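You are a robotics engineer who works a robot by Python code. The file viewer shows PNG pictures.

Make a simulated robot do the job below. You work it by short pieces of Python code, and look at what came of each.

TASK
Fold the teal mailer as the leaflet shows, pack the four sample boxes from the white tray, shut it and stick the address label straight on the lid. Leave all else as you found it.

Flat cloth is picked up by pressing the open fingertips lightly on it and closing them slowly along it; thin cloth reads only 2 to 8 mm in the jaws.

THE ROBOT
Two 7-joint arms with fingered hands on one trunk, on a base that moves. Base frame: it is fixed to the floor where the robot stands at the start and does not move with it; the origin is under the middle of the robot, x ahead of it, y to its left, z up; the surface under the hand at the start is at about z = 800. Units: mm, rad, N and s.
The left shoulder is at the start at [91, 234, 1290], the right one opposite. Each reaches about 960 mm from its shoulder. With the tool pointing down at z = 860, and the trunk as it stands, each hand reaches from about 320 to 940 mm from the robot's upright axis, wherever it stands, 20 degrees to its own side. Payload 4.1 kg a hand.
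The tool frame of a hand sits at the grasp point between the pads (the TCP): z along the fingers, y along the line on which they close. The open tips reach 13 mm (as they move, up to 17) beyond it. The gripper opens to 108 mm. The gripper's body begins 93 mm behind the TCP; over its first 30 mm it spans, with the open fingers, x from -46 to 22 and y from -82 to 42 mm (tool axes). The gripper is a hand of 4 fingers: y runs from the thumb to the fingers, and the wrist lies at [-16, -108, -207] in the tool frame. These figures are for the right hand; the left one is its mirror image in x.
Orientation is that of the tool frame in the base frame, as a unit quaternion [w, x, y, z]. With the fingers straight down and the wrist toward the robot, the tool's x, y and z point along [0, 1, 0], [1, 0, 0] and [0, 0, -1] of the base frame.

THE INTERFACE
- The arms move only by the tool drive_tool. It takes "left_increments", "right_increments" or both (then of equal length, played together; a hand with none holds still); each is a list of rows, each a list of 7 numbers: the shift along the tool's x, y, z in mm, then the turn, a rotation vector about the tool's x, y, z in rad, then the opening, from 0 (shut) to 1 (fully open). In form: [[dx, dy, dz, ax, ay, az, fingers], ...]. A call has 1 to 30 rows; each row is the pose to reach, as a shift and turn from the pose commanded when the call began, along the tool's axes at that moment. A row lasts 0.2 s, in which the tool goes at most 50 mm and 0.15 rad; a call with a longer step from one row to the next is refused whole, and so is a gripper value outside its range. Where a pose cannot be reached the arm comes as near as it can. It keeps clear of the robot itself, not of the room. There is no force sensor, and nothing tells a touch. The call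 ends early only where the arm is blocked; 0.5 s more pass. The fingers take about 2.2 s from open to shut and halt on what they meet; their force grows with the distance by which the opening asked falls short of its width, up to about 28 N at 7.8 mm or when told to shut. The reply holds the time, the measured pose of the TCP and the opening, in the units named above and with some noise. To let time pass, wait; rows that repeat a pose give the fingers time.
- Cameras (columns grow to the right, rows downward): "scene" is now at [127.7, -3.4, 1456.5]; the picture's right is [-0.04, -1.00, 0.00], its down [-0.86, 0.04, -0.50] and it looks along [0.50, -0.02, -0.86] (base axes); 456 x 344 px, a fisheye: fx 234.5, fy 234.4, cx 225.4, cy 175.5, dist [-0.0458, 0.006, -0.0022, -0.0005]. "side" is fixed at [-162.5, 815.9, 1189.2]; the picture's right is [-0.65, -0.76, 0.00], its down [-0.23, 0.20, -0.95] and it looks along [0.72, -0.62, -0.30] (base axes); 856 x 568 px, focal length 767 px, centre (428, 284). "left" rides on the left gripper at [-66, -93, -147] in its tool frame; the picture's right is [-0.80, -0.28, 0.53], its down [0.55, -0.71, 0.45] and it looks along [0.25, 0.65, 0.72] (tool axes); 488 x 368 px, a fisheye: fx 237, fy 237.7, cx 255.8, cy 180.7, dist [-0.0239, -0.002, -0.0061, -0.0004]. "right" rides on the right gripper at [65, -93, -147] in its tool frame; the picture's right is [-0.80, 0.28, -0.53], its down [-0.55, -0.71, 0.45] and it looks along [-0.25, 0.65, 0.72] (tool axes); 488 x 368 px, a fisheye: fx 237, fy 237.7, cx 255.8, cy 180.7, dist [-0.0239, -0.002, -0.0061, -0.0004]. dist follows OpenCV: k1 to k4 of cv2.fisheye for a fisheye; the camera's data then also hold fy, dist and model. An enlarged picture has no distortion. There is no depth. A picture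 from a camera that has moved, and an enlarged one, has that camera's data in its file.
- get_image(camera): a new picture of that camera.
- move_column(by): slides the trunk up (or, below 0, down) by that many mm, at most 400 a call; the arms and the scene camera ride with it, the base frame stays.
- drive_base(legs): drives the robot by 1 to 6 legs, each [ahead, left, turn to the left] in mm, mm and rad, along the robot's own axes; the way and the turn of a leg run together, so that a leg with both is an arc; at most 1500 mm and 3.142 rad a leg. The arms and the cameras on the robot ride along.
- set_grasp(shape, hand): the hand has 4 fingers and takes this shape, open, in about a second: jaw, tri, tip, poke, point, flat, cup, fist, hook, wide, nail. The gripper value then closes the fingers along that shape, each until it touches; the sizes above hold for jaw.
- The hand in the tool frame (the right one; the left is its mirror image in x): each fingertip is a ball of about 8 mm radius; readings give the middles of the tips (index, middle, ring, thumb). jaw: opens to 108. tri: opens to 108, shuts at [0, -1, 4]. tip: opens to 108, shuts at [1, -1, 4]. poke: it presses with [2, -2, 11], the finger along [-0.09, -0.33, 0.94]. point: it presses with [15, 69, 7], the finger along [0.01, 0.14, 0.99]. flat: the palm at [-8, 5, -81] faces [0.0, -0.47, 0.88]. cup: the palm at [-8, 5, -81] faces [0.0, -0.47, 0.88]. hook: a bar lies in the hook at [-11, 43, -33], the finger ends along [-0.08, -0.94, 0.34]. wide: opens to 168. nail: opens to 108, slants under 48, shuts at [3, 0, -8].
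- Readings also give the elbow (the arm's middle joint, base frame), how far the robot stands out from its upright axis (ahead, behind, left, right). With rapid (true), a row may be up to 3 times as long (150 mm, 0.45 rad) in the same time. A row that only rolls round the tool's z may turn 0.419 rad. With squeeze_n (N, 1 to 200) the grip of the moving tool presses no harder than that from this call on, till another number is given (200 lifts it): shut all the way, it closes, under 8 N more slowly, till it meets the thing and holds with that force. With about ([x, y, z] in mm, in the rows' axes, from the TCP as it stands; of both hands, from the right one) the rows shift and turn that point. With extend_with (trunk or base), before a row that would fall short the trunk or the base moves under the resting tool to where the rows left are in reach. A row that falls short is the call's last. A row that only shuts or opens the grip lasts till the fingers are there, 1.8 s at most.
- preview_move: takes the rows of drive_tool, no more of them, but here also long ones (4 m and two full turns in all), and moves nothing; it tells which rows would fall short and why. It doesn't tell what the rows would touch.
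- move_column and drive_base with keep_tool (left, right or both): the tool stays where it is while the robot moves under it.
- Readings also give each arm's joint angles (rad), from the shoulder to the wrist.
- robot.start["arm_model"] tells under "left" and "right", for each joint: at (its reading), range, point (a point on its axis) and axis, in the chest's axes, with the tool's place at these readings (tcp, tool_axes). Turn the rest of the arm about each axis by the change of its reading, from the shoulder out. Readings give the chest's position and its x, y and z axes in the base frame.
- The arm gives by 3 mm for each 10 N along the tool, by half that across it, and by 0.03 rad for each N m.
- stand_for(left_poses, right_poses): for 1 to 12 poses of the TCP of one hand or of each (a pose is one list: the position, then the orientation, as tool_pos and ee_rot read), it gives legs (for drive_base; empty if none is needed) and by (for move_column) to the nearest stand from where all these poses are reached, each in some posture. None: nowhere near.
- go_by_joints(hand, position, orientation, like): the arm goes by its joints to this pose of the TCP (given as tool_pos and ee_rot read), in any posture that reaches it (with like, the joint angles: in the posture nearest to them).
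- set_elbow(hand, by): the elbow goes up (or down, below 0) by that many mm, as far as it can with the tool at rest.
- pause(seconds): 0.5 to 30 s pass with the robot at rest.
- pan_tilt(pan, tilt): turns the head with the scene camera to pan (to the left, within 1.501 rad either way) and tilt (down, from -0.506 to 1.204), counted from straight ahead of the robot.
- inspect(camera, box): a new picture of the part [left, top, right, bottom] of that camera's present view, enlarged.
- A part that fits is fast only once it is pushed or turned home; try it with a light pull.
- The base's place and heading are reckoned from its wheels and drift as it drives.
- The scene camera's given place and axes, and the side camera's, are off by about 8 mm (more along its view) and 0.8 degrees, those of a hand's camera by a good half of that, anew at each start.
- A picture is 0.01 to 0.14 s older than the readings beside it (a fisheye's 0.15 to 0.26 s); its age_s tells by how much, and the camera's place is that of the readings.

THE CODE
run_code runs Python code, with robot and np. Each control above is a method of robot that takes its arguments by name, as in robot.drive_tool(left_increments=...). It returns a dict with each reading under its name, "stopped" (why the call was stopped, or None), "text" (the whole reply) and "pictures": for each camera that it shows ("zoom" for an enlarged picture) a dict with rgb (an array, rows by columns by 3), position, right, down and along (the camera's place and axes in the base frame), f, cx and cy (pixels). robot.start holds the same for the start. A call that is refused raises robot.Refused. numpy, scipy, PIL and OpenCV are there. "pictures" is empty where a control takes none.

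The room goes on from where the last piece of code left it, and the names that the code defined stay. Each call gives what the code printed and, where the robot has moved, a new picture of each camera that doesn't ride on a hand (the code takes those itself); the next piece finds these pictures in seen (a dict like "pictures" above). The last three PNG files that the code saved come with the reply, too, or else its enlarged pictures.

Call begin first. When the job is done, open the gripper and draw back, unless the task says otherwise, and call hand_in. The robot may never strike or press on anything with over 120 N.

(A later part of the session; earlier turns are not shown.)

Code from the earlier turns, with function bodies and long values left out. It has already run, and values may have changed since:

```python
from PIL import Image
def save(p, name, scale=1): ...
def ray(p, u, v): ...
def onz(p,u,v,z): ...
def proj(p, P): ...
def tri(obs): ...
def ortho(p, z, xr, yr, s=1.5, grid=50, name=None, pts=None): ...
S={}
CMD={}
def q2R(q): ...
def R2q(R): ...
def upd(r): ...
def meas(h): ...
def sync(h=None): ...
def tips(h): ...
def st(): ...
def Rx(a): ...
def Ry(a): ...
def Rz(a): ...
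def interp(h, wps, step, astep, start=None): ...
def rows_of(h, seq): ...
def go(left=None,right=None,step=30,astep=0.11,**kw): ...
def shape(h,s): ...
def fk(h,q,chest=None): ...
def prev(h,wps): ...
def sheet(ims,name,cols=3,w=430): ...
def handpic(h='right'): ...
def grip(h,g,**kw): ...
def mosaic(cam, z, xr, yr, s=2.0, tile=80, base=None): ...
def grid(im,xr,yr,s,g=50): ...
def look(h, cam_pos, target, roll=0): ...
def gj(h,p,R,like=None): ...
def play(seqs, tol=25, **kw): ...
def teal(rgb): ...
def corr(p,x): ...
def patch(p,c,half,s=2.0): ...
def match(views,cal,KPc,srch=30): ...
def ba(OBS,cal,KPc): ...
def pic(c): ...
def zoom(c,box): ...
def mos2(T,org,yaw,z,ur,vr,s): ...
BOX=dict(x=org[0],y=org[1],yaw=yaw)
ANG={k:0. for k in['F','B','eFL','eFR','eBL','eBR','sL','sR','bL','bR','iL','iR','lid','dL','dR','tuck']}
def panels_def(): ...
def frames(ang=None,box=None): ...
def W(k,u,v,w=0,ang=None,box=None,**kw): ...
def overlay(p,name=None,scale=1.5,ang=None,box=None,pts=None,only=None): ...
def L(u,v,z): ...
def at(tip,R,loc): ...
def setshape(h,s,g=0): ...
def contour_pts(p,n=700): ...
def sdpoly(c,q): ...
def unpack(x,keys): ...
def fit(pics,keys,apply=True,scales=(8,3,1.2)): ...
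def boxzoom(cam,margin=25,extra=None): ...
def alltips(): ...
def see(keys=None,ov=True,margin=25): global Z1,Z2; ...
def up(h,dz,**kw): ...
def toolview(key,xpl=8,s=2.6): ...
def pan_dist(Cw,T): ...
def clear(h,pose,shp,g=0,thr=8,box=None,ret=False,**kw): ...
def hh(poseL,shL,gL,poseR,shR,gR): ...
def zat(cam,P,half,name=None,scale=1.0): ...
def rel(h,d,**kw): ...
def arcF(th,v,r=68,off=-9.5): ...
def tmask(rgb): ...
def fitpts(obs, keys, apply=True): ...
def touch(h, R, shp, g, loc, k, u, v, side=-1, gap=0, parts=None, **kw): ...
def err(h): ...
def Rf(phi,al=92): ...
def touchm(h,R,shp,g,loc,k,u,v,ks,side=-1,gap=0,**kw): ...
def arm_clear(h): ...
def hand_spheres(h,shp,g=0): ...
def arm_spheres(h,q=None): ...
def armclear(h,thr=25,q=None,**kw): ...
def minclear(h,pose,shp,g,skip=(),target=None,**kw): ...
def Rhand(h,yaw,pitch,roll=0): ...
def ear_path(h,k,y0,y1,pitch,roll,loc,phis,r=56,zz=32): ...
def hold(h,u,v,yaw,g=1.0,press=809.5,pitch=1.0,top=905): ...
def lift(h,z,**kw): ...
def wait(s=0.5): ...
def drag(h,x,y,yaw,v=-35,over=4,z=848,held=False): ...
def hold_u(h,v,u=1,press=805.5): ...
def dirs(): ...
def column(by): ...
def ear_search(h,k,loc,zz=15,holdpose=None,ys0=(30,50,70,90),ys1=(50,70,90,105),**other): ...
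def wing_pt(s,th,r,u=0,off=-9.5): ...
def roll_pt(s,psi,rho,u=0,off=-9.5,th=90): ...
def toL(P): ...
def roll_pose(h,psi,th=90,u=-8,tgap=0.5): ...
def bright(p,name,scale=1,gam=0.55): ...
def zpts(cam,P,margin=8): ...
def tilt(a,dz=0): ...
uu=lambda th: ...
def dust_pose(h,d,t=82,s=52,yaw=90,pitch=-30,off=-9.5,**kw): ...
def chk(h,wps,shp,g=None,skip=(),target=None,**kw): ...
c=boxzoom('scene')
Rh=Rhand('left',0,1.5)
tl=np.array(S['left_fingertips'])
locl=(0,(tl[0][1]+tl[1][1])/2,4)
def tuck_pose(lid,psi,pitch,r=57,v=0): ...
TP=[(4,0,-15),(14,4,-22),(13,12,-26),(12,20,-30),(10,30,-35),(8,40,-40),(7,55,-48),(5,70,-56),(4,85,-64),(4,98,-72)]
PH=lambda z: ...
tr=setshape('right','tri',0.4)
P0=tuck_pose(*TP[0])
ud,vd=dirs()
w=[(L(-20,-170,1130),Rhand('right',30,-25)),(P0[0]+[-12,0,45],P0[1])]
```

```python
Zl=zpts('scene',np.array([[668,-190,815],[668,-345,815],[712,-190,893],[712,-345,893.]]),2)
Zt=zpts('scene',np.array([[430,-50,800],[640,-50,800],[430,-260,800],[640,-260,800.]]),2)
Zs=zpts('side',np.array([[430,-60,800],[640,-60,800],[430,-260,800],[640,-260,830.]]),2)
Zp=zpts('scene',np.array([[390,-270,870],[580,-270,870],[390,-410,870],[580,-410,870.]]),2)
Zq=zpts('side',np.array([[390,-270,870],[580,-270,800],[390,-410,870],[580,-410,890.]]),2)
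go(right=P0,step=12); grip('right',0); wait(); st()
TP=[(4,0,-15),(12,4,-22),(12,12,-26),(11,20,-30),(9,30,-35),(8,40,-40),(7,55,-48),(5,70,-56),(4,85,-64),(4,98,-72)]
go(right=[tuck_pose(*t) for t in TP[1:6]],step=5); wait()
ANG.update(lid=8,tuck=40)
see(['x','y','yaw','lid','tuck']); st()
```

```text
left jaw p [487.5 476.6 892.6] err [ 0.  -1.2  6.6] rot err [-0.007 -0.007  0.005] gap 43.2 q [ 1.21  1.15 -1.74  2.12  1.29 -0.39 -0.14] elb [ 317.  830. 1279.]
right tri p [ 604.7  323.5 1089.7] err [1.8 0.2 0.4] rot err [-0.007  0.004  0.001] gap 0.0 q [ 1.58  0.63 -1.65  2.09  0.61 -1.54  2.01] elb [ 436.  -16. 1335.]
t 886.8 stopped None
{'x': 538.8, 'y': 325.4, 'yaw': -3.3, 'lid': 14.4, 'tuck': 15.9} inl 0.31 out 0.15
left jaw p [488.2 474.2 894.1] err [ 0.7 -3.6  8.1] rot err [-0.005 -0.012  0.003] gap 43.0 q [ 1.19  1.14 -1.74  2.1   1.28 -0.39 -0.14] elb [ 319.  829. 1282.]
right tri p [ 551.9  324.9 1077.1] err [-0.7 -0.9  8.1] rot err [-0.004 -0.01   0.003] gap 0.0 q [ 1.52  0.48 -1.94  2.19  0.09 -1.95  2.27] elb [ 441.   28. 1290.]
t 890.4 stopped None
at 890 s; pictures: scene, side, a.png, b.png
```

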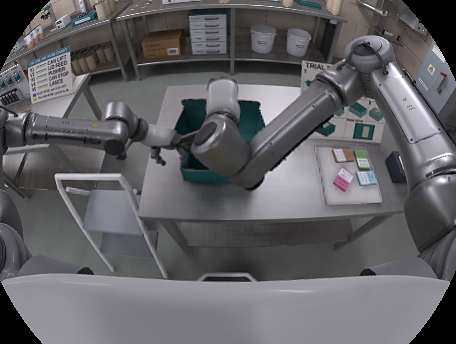

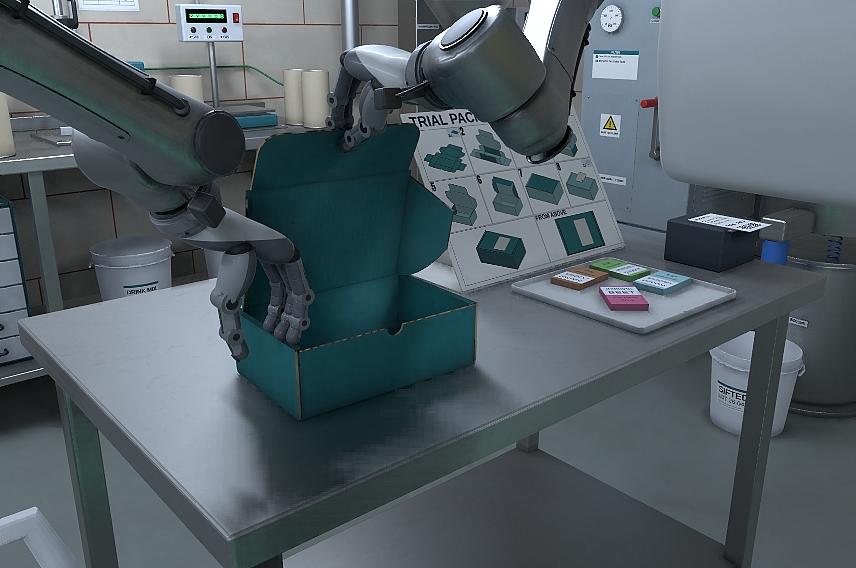

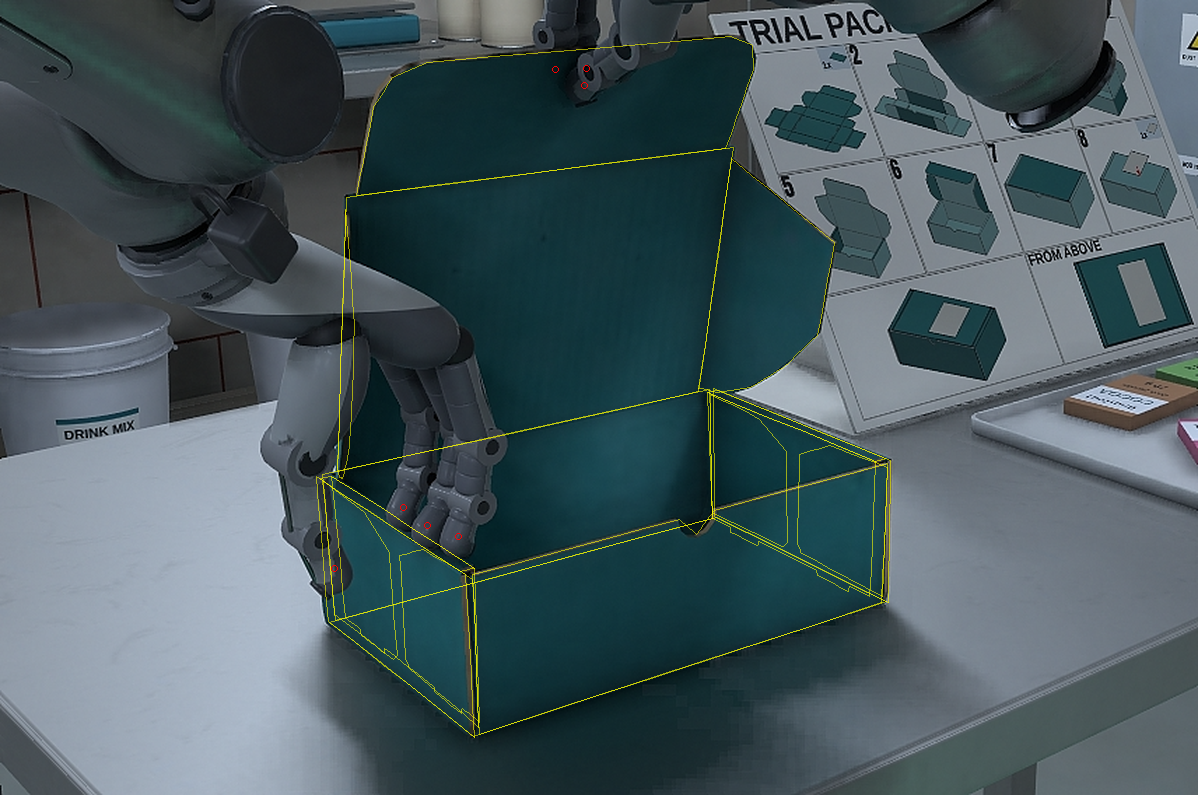

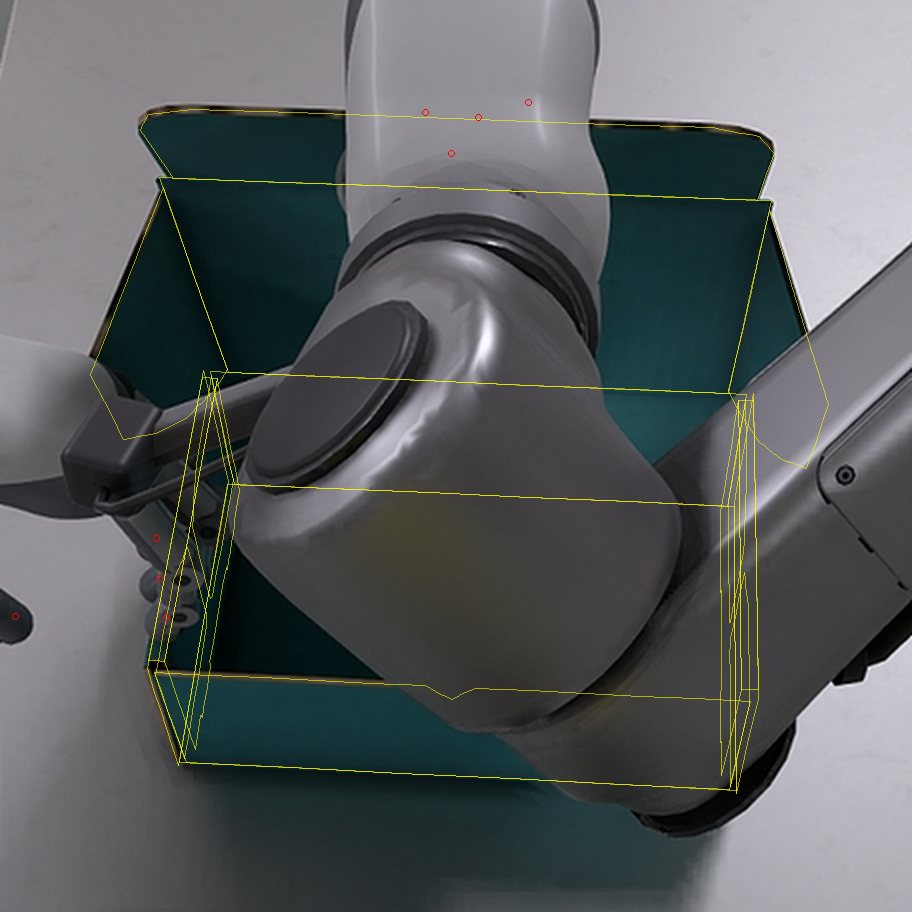

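```python
print([ (np.round(j['range'],2).tolist()) for j in robot.start['arm_model']['right']['joints']] if 'joints' in robot.start['arm_model']['right'] else robot.start['arm_model']['right'])
r=prev('right',[tuck_pose(*t) for t in TP[6:]])
print(S['right_fingertips'])
T=frames(); 
for t in tips('right'): print((np.linalg.inv(T['tuck'])@np.r_[t,1])[:3].round(1)-[304.5,0,0])
a=zat('side',W('tuck',360,0),45); save(a,'a.png'); b=pic('right'); save(b,'b.png',1.6)
```

```text
{'at': [0.27018, 0.53198, -0.05882, 2.52043, 0.47421, -2.01498, 0.55973], 'range': [[-1.15192, 2.96706], [-0.40143, 2.56563], [-2.56563, 2.56563], [0.03491, 2.51327], [-2.86234, 2.86234], [-2.00713, 2.00713], [-3.00197, 3.00197]], 'point': [[65.2, -165.4, 0.6], [71.0, -238.8, 1.4], [101.2, -295.9, -93.6], [202.1, -425.0, -308.1], [268.4, -380.1, -232.3], [374.0, -327.7, -30.4], [407.3, -327.7, -74.2]], 'axis': [[-0.0011, -0.9553, 0.2957], [-0.9628, -0.0789, -0.2586], [0.2628, -0.4969, -0.827], [-0.0065, -0.8581, 0.5135], [0.3478, 0.4795, 0.8057], [0.4224, -0.8473, 0.322], [0.6064, 0.0001, -0.7952]], 'slides': [False, False, False, False, False, False, False], 'tcp': [483.4, -311.5, -236.8], 'tool_axes': [[-0.0002, 1.0, 0.0], [1.0, 0.0002, 0.0057], [0.0057, 0.0, -1.0]]}
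every row is in reach
right fingertips at the last pose, as now bent (base frame): [[555.0, 334.0, 1022.0], [554.0, 317.0, 1021.0], [479.0, 302.0, 1036.0], [549.0, 326.0, 1010.0]]
[[9.4, 4.4, 4.2], [-7.9, 3.6, 4.7], [-27.0, -3.6, -71.3], [0.2, -8.5, 2.6]]
[56.3  9.6 -7.2]
[55.7 -7.7 -6.6]
[129.1 -26.7  14.5]
[55.5  0.4  5.7]
at 890 s; pictures: scene, side, a.png, b.png
```

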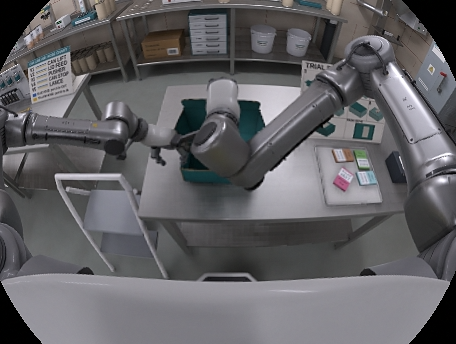

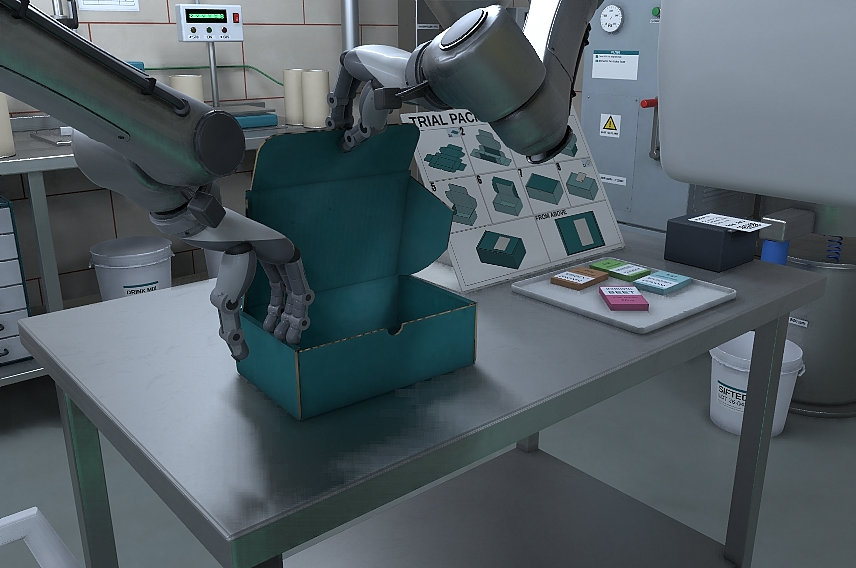

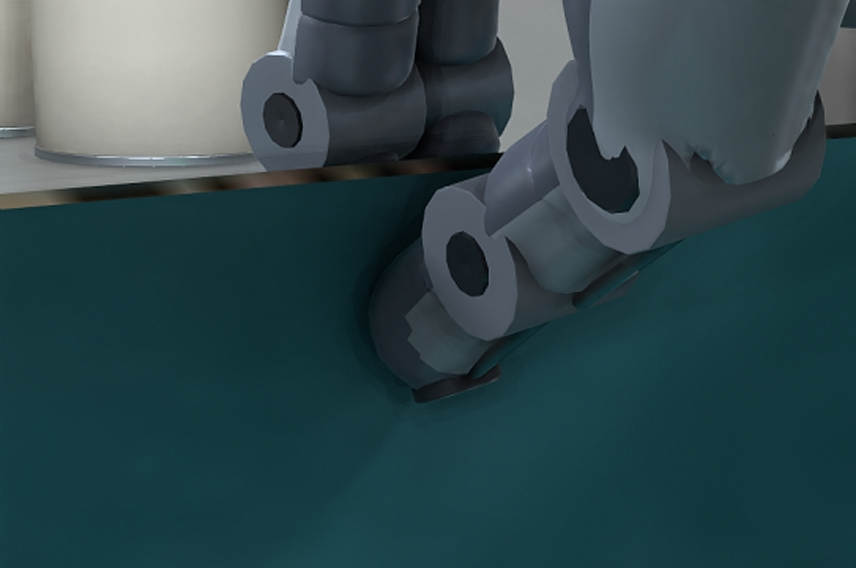

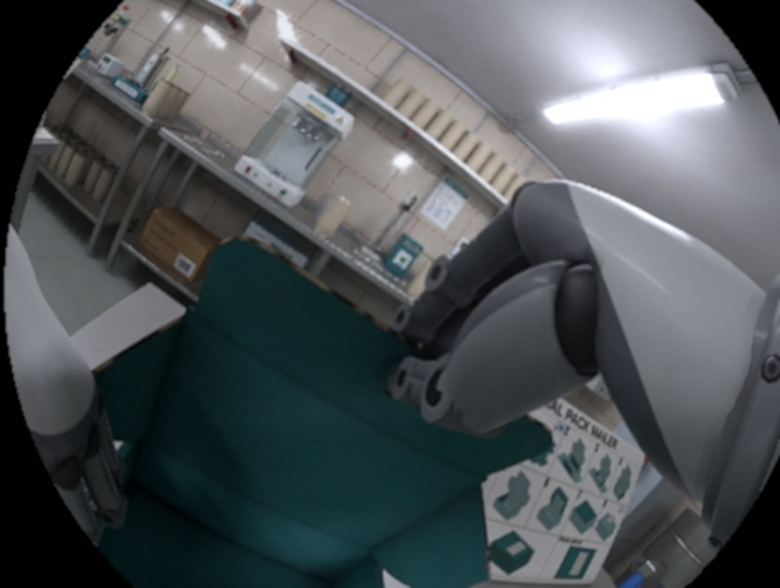

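```python
TP2=[(9,43,-48),(9,47,-54),(8,52,-58),(7,58,-62)]
for t in TP2:
    go(right=tuck_pose(*t),step=4); e=err('right'); print(t,e,err('left'),np.round(S['right_joints'],2) if 'right_joints' in S else '')
    if e[2]>13: break
wait(); ANG.update(lid=8,tuck=50)
see(['x','y','yaw','lid','tuck']); st()
```

```text
(9, 43, -48) [1.7 6.7 2. ] [0.9 1.7 6.7] 
(9, 47, -54) [1.2 0.9 3.3] [ 1.1 -2.2  7.9] 
MSG {'right hand out of reach, approached as far as the arm can': 'row 1 (row 1: joint 6, 7 at its end (1 is at the shoulder); short by 3.0 mm and 0.07 rad)'}
STOPPED: None []
left jaw p [489.2 474.4 893.5] err [ 1.7 -3.4  7.5] rot err [-0.012 -0.005  0.005] gap 42.7 q [ 1.21  1.15 -1.73  2.12  1.31 -0.39 -0.15] elb [ 321.  828. 1283.]
right tri p [ 544.6  326.2 1064.9] err [1.1 1.  6.4] rot err [-0.005  0.067  0.006] gap 0.0 q [ 1.95  0.12 -2.44  2.21  0.46 -2.02  3.  ] elb [ 417.  196. 1399.]
t 893.0 stopped None
Traceback (most recent call last):
  File "code121", line 3, in <module>
    go(right=tuck_pose(*t),step=4); e=err('right'); print(t,e,err('left'),np.round(S['right_joints'],2) if 'right_joints' in S else '')
    ~~^^^^^^^^^^^^^^^^^^^^^^^^^^^^
  File "code7", line 68, in go
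    return play(seqs,**kw)
  File "code14", line 25, in play
    raise RuntimeError('move ended early')
RuntimeError: move ended early
at 893 s; pictures: scene, side
```

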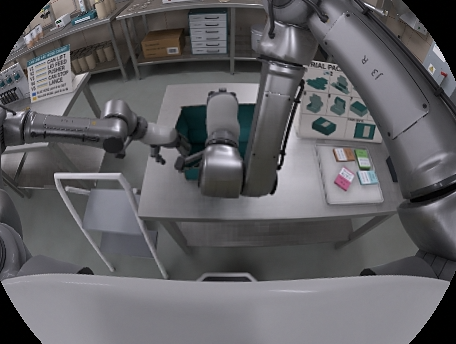

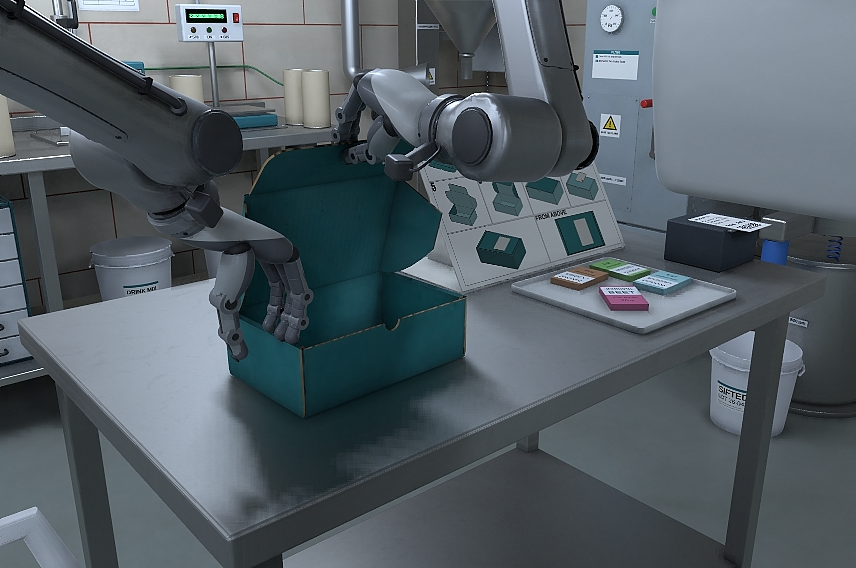

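```python
ANG.update(lid=8,tuck=50); BOX.update(yaw=1,x=548)
see(['x','y','yaw','lid','tuck']); st()
T=frames()
for t in tips('right'): print((np.linalg.inv(T['tuck'])@np.r_[t,1])[:3].round(1)-[304.5,0,0])
print([toL(t).round(1) for t in tips('left')])
```

```text
{'x': 553.0, 'y': 327.2, 'yaw': 2.5, 'lid': 18.7, 'tuck': 25.7} inl 0.29 out 0.06
left jaw p [489.2 474.4 893.5] err [ 1.7 -3.4  7.5] rot err [-0.012 -0.005  0.005] gap 42.7 q [ 1.21  1.15 -1.73  2.12  1.31 -0.39 -0.15] elb [ 321.  828. 1283.]
right tri p [ 544.6  326.2 1064.9] err [0. 0. 0.] rot err [0. 0. 0.] gap 0.0 q [ 1.95  0.12 -2.44  2.21  0.46 -2.02  3.  ] elb [ 417.  196. 1399.]
t 893.0 stopped None
[54.5  6.4 -7.1]
[ 54.9 -10.6  -7.8]
[129.6 -21.5  15.2]
[54.2 -0.2  5.4]
[array([-61.2, 120. , 890. ]), array([-43.6, 120.3, 888.7]), array([-25.9, 124.2, 894. ]), array([-59.1, 179.8, 889.8])]
at 893 s; pictures: a.png, b.png
```

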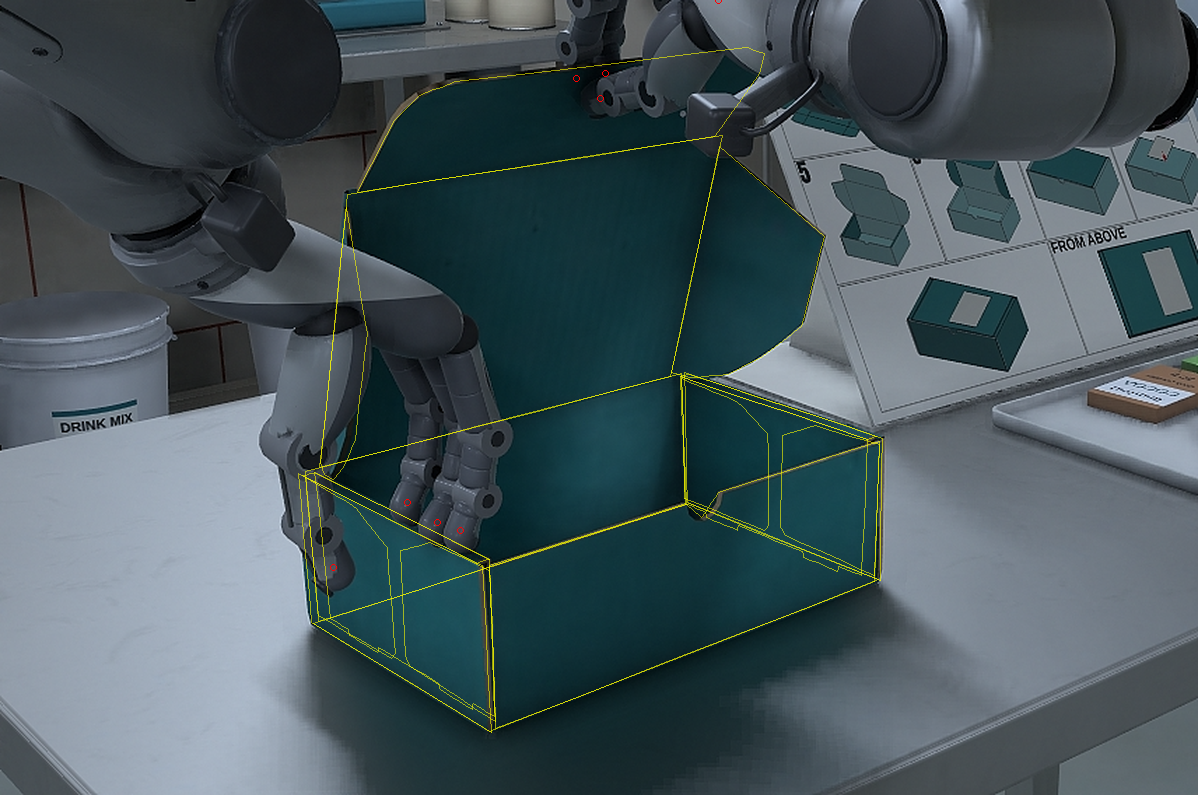

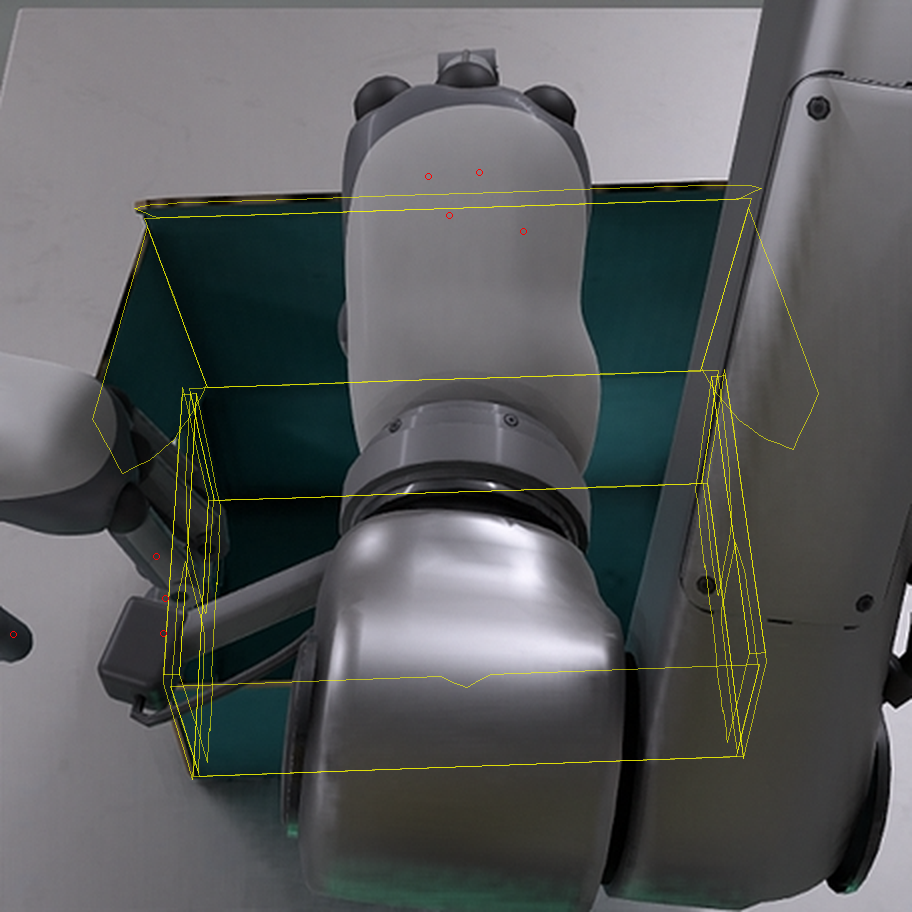

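```python
def tuck_pose(lid,psi,pitch,r=55,v=-1):
    return at(W('tuck',304.5+r,v,0,lid=lid,tuck=psi),Rhand('right',-2,pitch),(0,0,4))
go(right=[tuck_pose(14,27,-45),tuck_pose(6,30,-36)],step=4); st()
column(90)
r=upd(robot.set_elbow(hand='right',by=-300)); st()
ANG.update(lid=6,tuck=28)
see(['x','y','yaw','lid','tuck'])
TP3=[(2,42,-42),(-3,55,-48),(-8,70,-54),(-12,85,-58),(-15,100,-62)]
r=prev('right',[tuck_pose(*t) for t in TP3])
```

```text
left jaw p [489.6 474.4 893.5] err [ 2.1 -3.4  7.5] rot err [-0.012 -0.005  0.007] gap 43.1 q [ 1.21  1.15 -1.74  2.12  1.31 -0.39 -0.15] elb [ 321.  828. 1283.]
right tri p [ 580.5  326.7 1078.1] err [-0.7 -0.8  2.1] rot err [ 0.005 -0.008 -0.006] gap 0.0 q [ 1.84  0.48 -2.18  2.19  0.29 -1.65  2.55] elb [ 431.   65. 1408.]
t 895.9 stopped None
col err [ 1.2 -3.9  8. ] [ 0.4 -0.8  1.2]
left jaw p [489.3 474.1 893.7] err [ 1.8 -3.7  7.7] rot err [-0.012 -0.005  0.005] gap 43.1 q [ 1.07  1.02 -1.77  1.94  1.21 -0.3  -0.18] elb [ 326.  809. 1311.]
right tri p [ 581.5  328.6 1077.2] err [0.3 1.1 1.2] rot err [0.001 0.    0.002] gap 0.0 q [ 0.76  0.4  -1.31  1.91 -0.46 -1.56  1.52] elb [ 325.  -18. 1126.]
t 899.9 stopped None
{'x': 552.8, 'y': 327.1, 'yaw': 2.9, 'lid': 7.8, 'tuck': 26.6} inl 0.33 out 0.12
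every row is in reach
right fingertips at the last pose, as now bent (base frame): [[618.0, 337.0, 1029.0], [618.0, 319.0, 1028.0], [549.0, 301.0, 1057.0], [611.0, 329.0, 1019.0]]
at 900 s; pictures: scene, side, a.png, b.png
```

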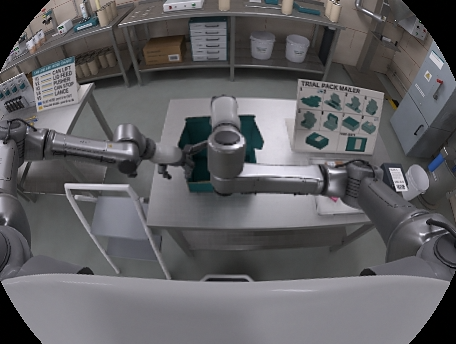

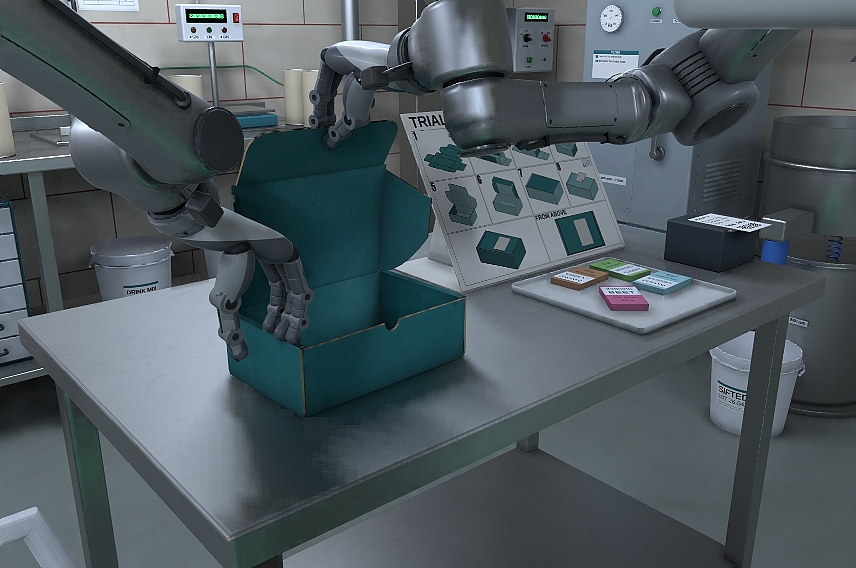

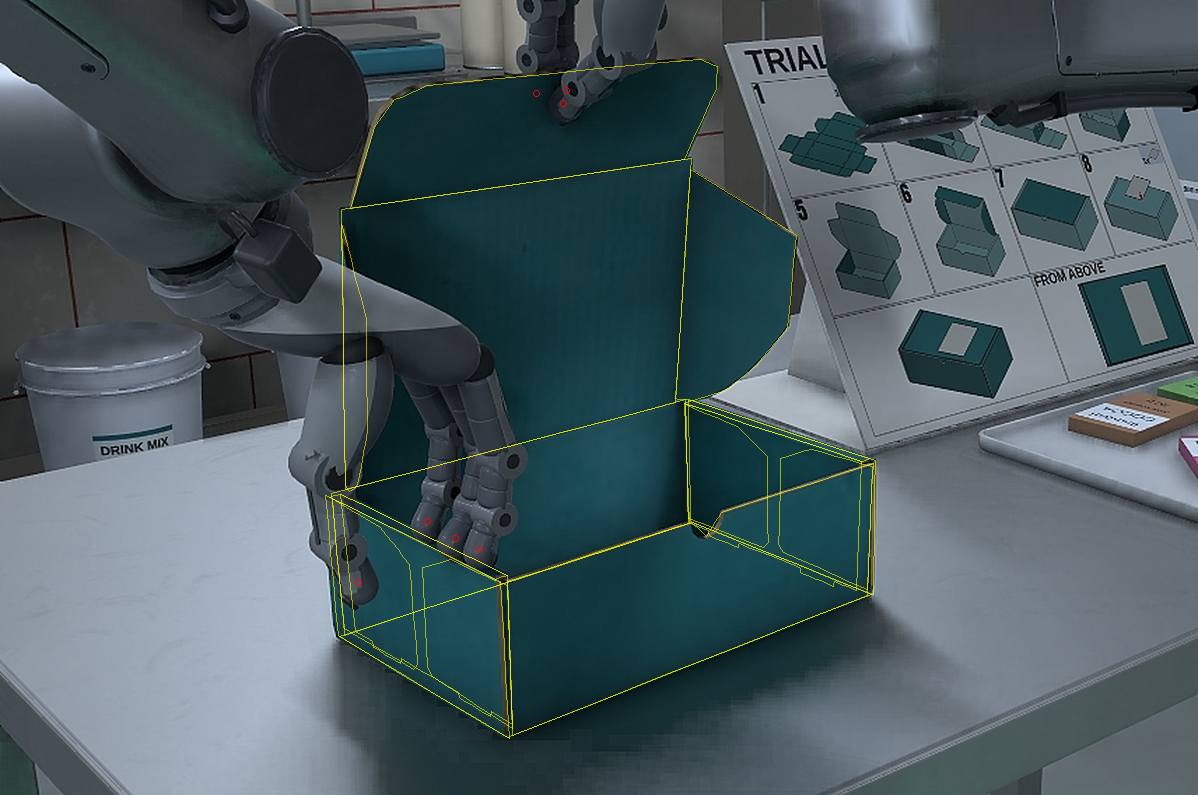

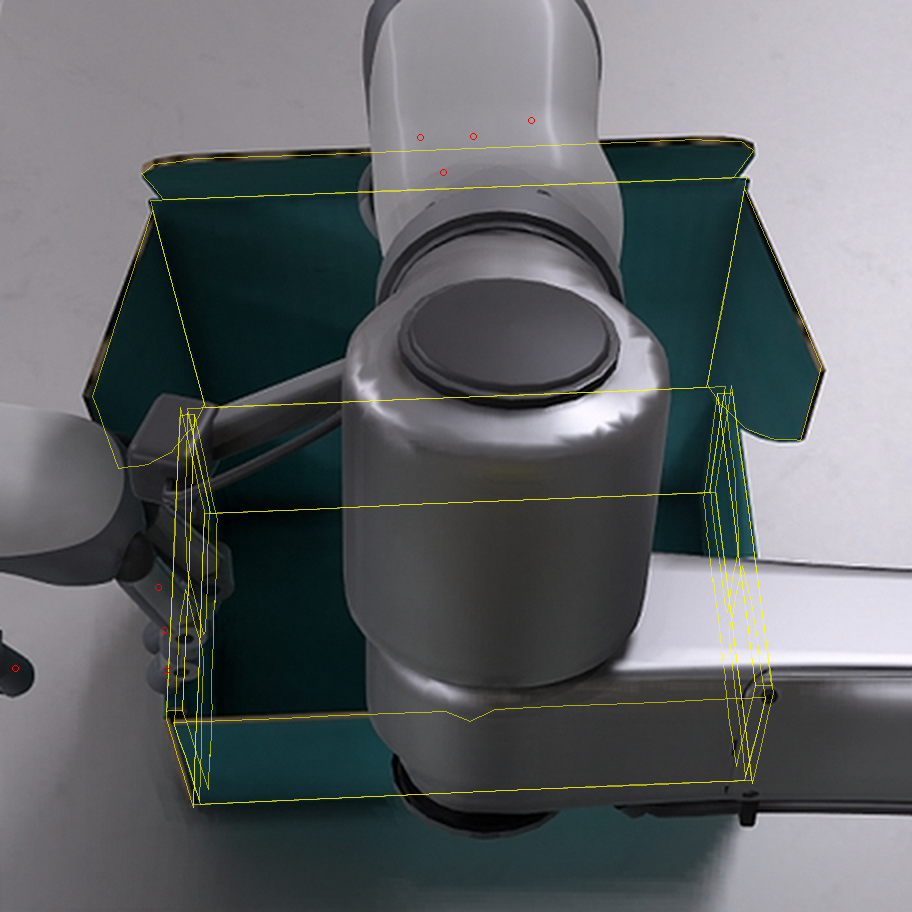

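```python
print([hh(meas('left'),'jaw',0.4,tuck_pose(*t),'jaw',0.03) for t in TP3])
TP3=[(2,34,-40),(-2,44,-44),(-5,55,-48),(-8,68,-54)]
for t in TP3:
    go(right=tuck_pose(*t),step=4); e=err('right'); print(t,e,err('left'))
    if e[2]>12: break
wait(); ANG.update(lid=t[0],tuck=t[1])
see(['x','y','yaw','lid','tuck']); st()
```

```text
[(128, 'palm', 'cam'), (108, 'palm', 'cam'), (86, 'palm', 'cam'), (68, 'palm', 'cam'), (52, 'i0', 'cam')]
(2, 34, -40) [0.6 0.9 2.3] [ 1.5 -3.4  7.3]
(-2, 44, -44) [-1.4 -0.6  3.6] [ 1.8 -3.4  8.2]
(-5, 55, -48) [-0.4  0.4  2.7] [-0.3 -2.9  6. ]
(-8, 68, -54) [-0.2  0.9  0. ] [-0.3 -3.   5.6]
{'x': 553.4, 'y': 327.7, 'yaw': 3.1, 'lid': -6.3, 'tuck': 68.2} inl 0.34 out 0.08
left jaw p [486.9 474.7 891.9] err [-0.6 -3.1  5.9] rot err [-0.012 -0.005  0.005] gap 42.9 q [ 1.07  1.02 -1.77  1.94  1.21 -0.3  -0.18] elb [ 325.  807. 1311.]
right tri p [ 600.6  329.6 1057.2] err [-0.3  1.  -0.2] rot err [-0.004 -0.001 -0.004] gap 0.0 q [ 0.72  0.39 -1.41  1.67 -0.86 -1.45  1.76] elb [ 313.  -20. 1111.]
t 904.4 stopped None
at 904 s; pictures: scene, side, a.png, b.png
```

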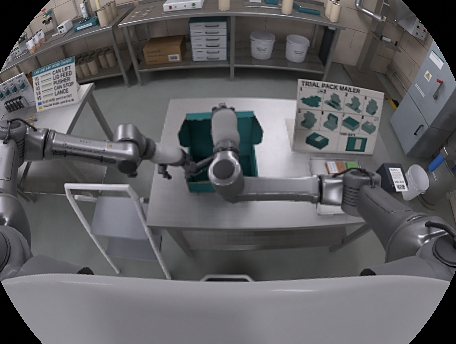

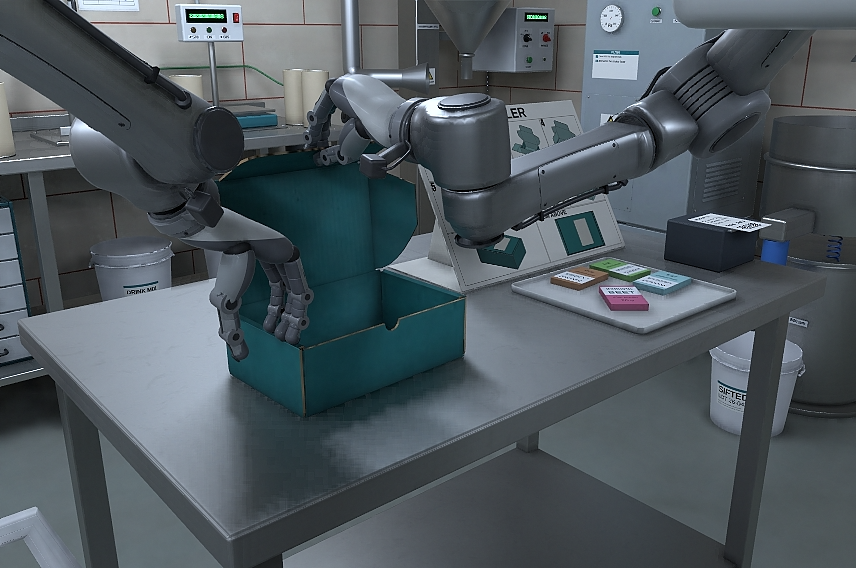

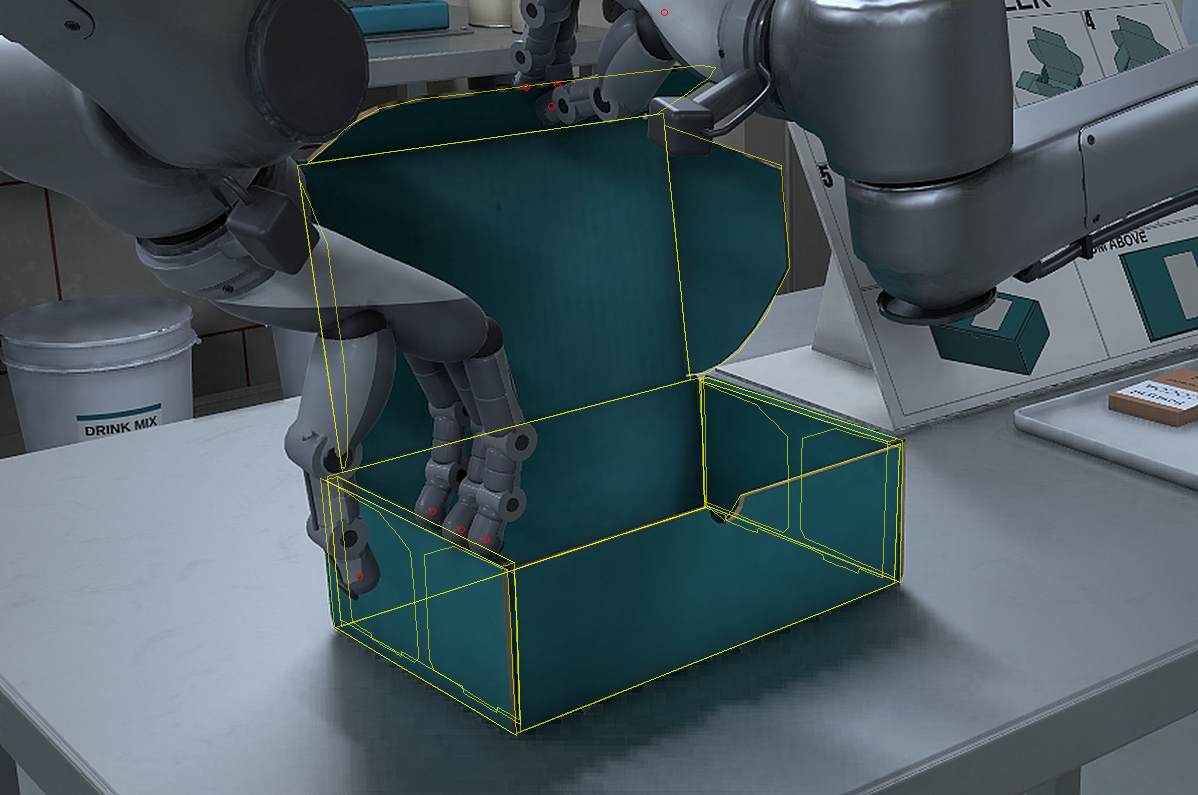

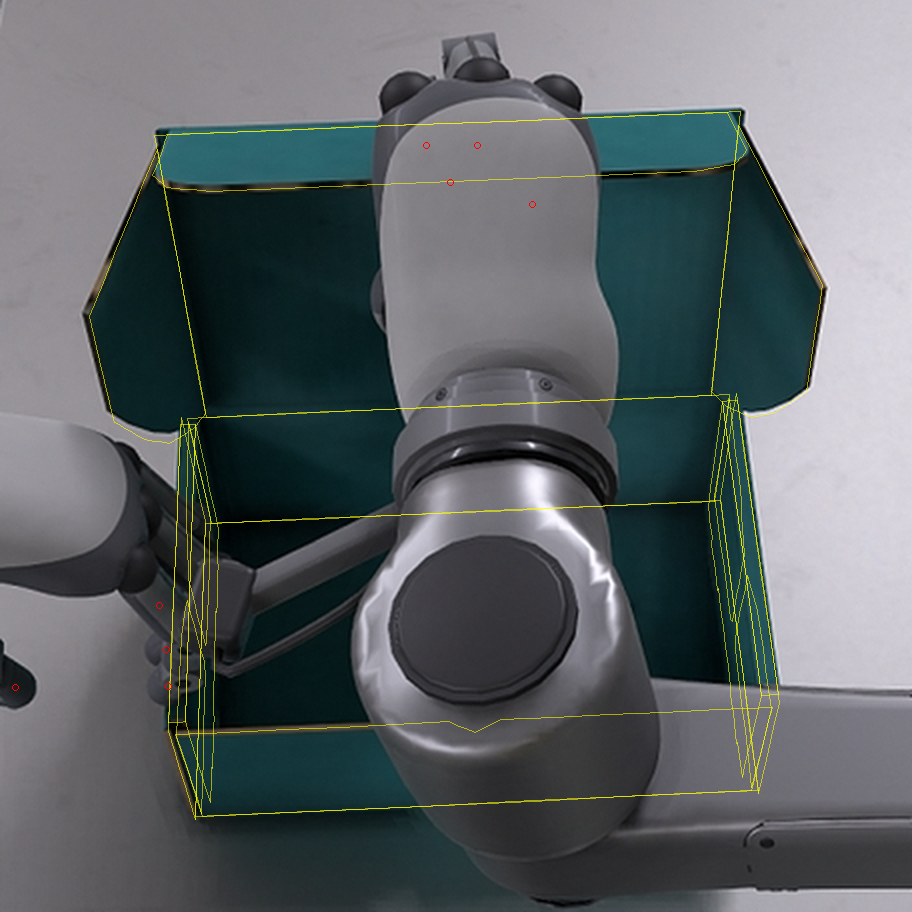

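```python
for t in [(-10,80,-57),(-12,92,-60),(-14,102,-63)]:
    go(right=tuck_pose(*t),step=4); e=err('right'); print(t,e,err('left'))
wait(); ANG.update(lid=t[0],tuck=t[1])
see(['x','y','yaw','lid','tuck']); Image.open('a.png').save('c.png'); print(armclear('right',60))
go(right=[tuck_pose(-8,88,-58),tuck_pose(-2,76,-58),tuck_pose(2,70,-58)],step=5)
grip('right',0.4); wait()
Rc=CMD['right'][1]
go(right=(CMD['right'][0]-Rc[:,2]*55+[0,0,5],Rc),step=12)
ANG.update(lid=3,tuck=68)
see(['x','y','yaw','lid','tuck'])
```

```text
(-10, 80, -57) [-1.2 -0.3 -0.7] [-0.7 -3.3  6.3]
(-12, 92, -60) [ 1.8 -1.8  2.3] [-0.4 -3.2  5.7]
(-14, 102, -63) [-0.6 -0.6  3.1] [-0.7 -3.2  6. ]
{'x': 553.1, 'y': 327.6, 'yaw': 3.1, 'lid': -13.5, 'tuck': 62.0} inl 0.27 out 0.08
{}
{'x': 553.3, 'y': 327.7, 'yaw': 2.8, 'lid': -1.2, 'tuck': 67.0} inl 0.34 out 0.07
at 916 s; pictures: scene, side, c.png, a.png, b.png
```

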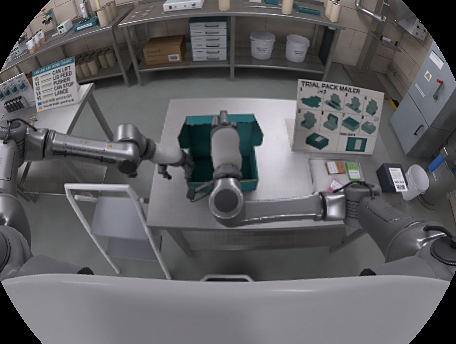

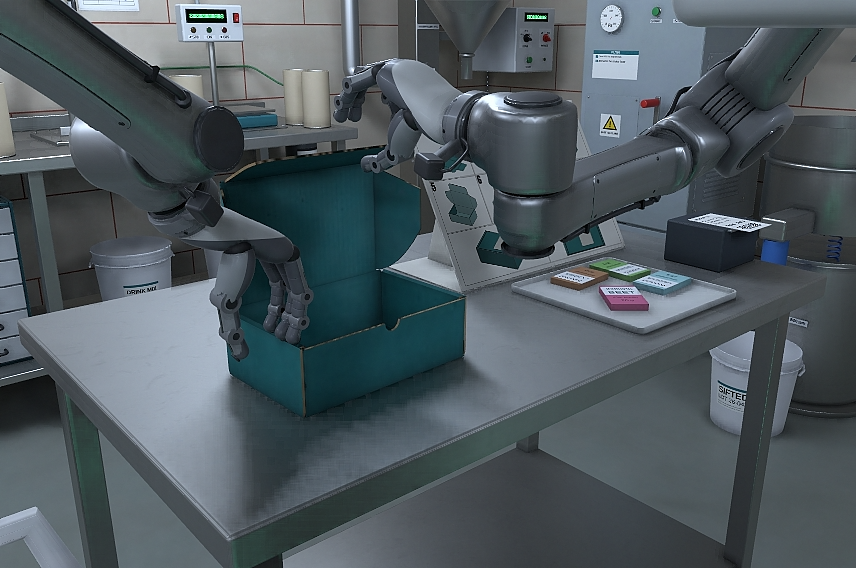

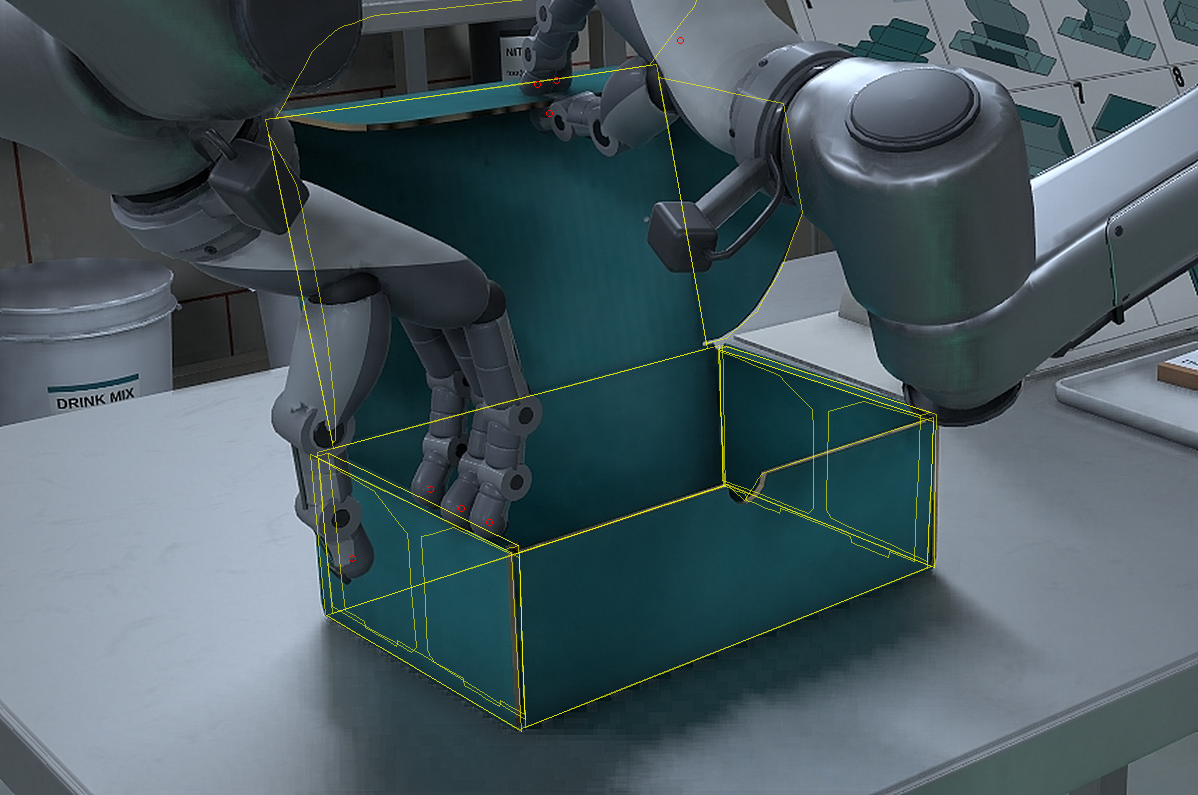

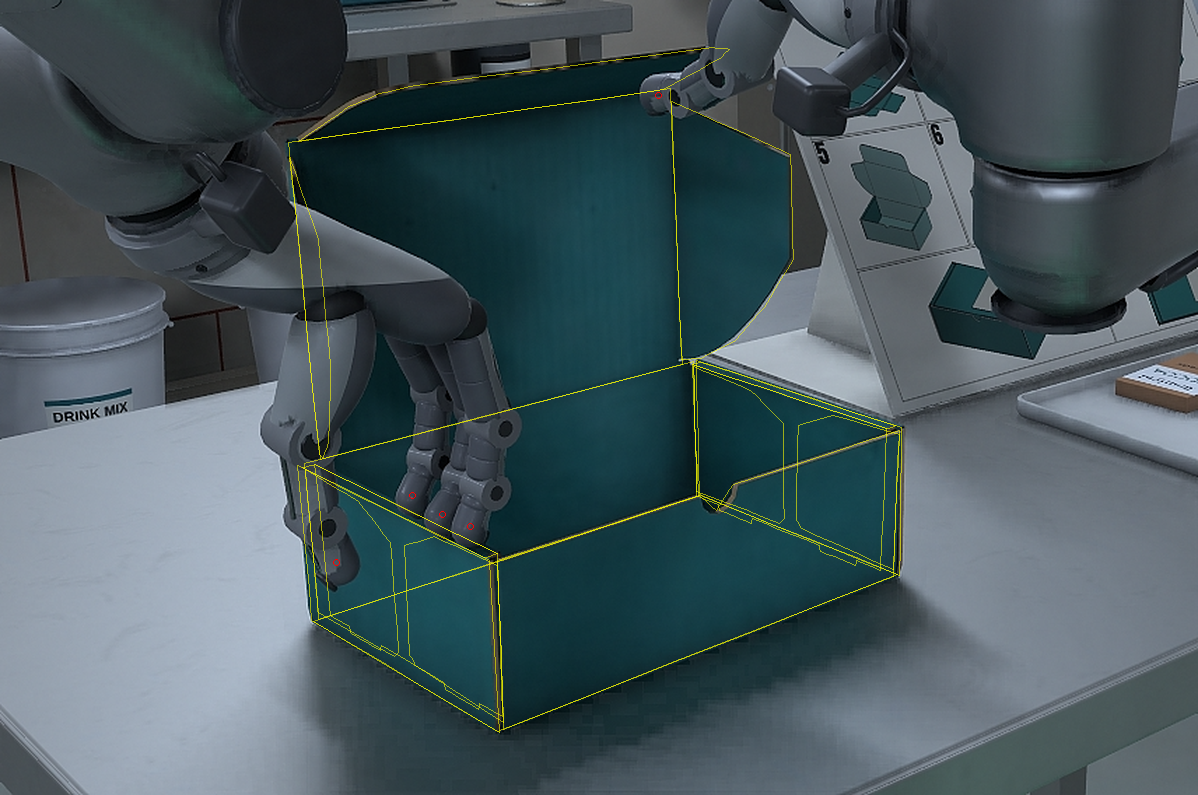

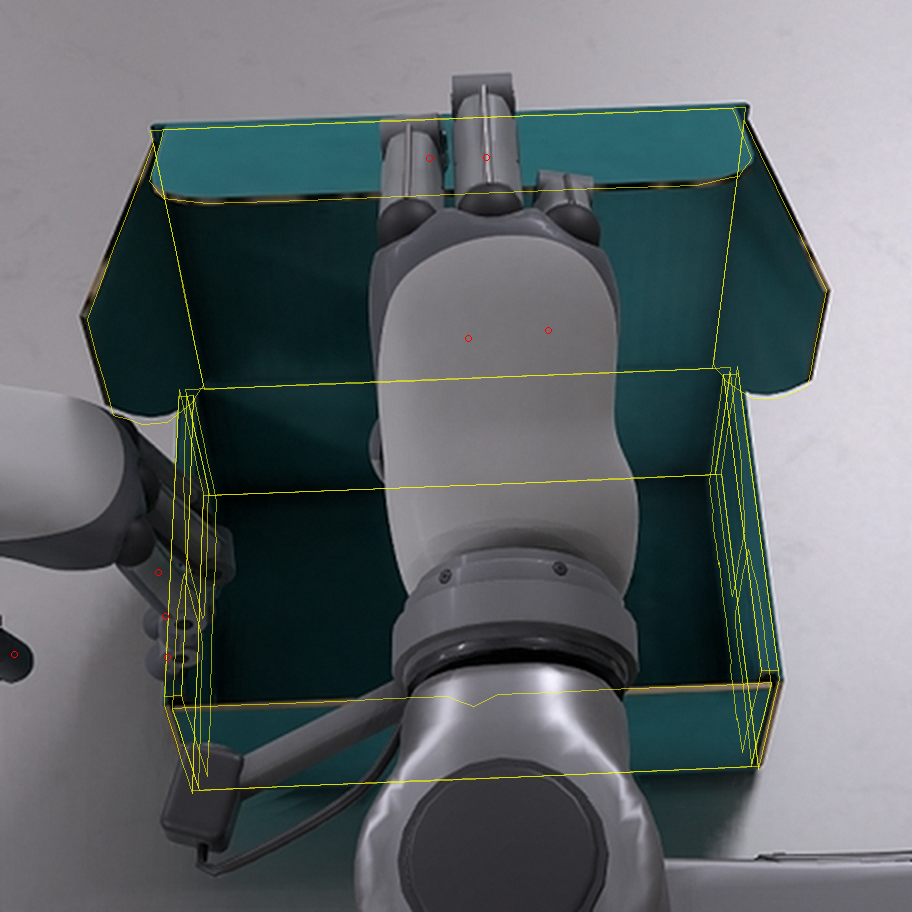

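```python
up('left',14,step=4)
w=[(L(-60,-40,1080),Rhand('right',0,-35)),(L(-80,-170,1000),Rhand('right',20,-10))]
wl=[(CMD['left'][0]+[-10,10,35],CMD['left'][1]),(L(-90,260,960),Rhand('left',65,0))]
print(chk('right',w,'jaw'),chk('left',wl,'jaw'))
go(left=wl,right=w,step=25)
see(['x','y','yaw','lid','tuck','dL','dR']); st()
save(Zt,'a.png',2.4); save(Zs,'b.png',1.5); save(Zl,'c.png',2)
```

```text
((42.3, 'tuck', 'm2'), 16, 29) ((14.5, 'sL', 'itip'), 0, 18)
{'x': 553.3, 'y': 327.6, 'yaw': 2.6, 'lid': -1.3, 'tuck': 67.0, 'dL': 67.2, 'dR': 69.2} inl 0.43 out 0.15
left jaw p [449.2 581.2 961.1] err [-1.4 -1.8  1.1] rot err [0.006 0.001 0.003] gap 43.5 q [ 0.87  1.39 -1.58  2.19  0.92 -0.35  0.18] elb [ 217.  893. 1357.]
right tri p [483.  155.6 997.1] err [ 1.2  1.6 -2.9] rot err [ 0.004 -0.004 -0.005] gap 44.4 q [ 0.6   1.04 -1.3   2.29  0.01 -1.03  1.31] elb [ 230. -226. 1218.]
t 920.3 stopped None
at 920 s; pictures: scene, side, a.png, b.png, c.png
```

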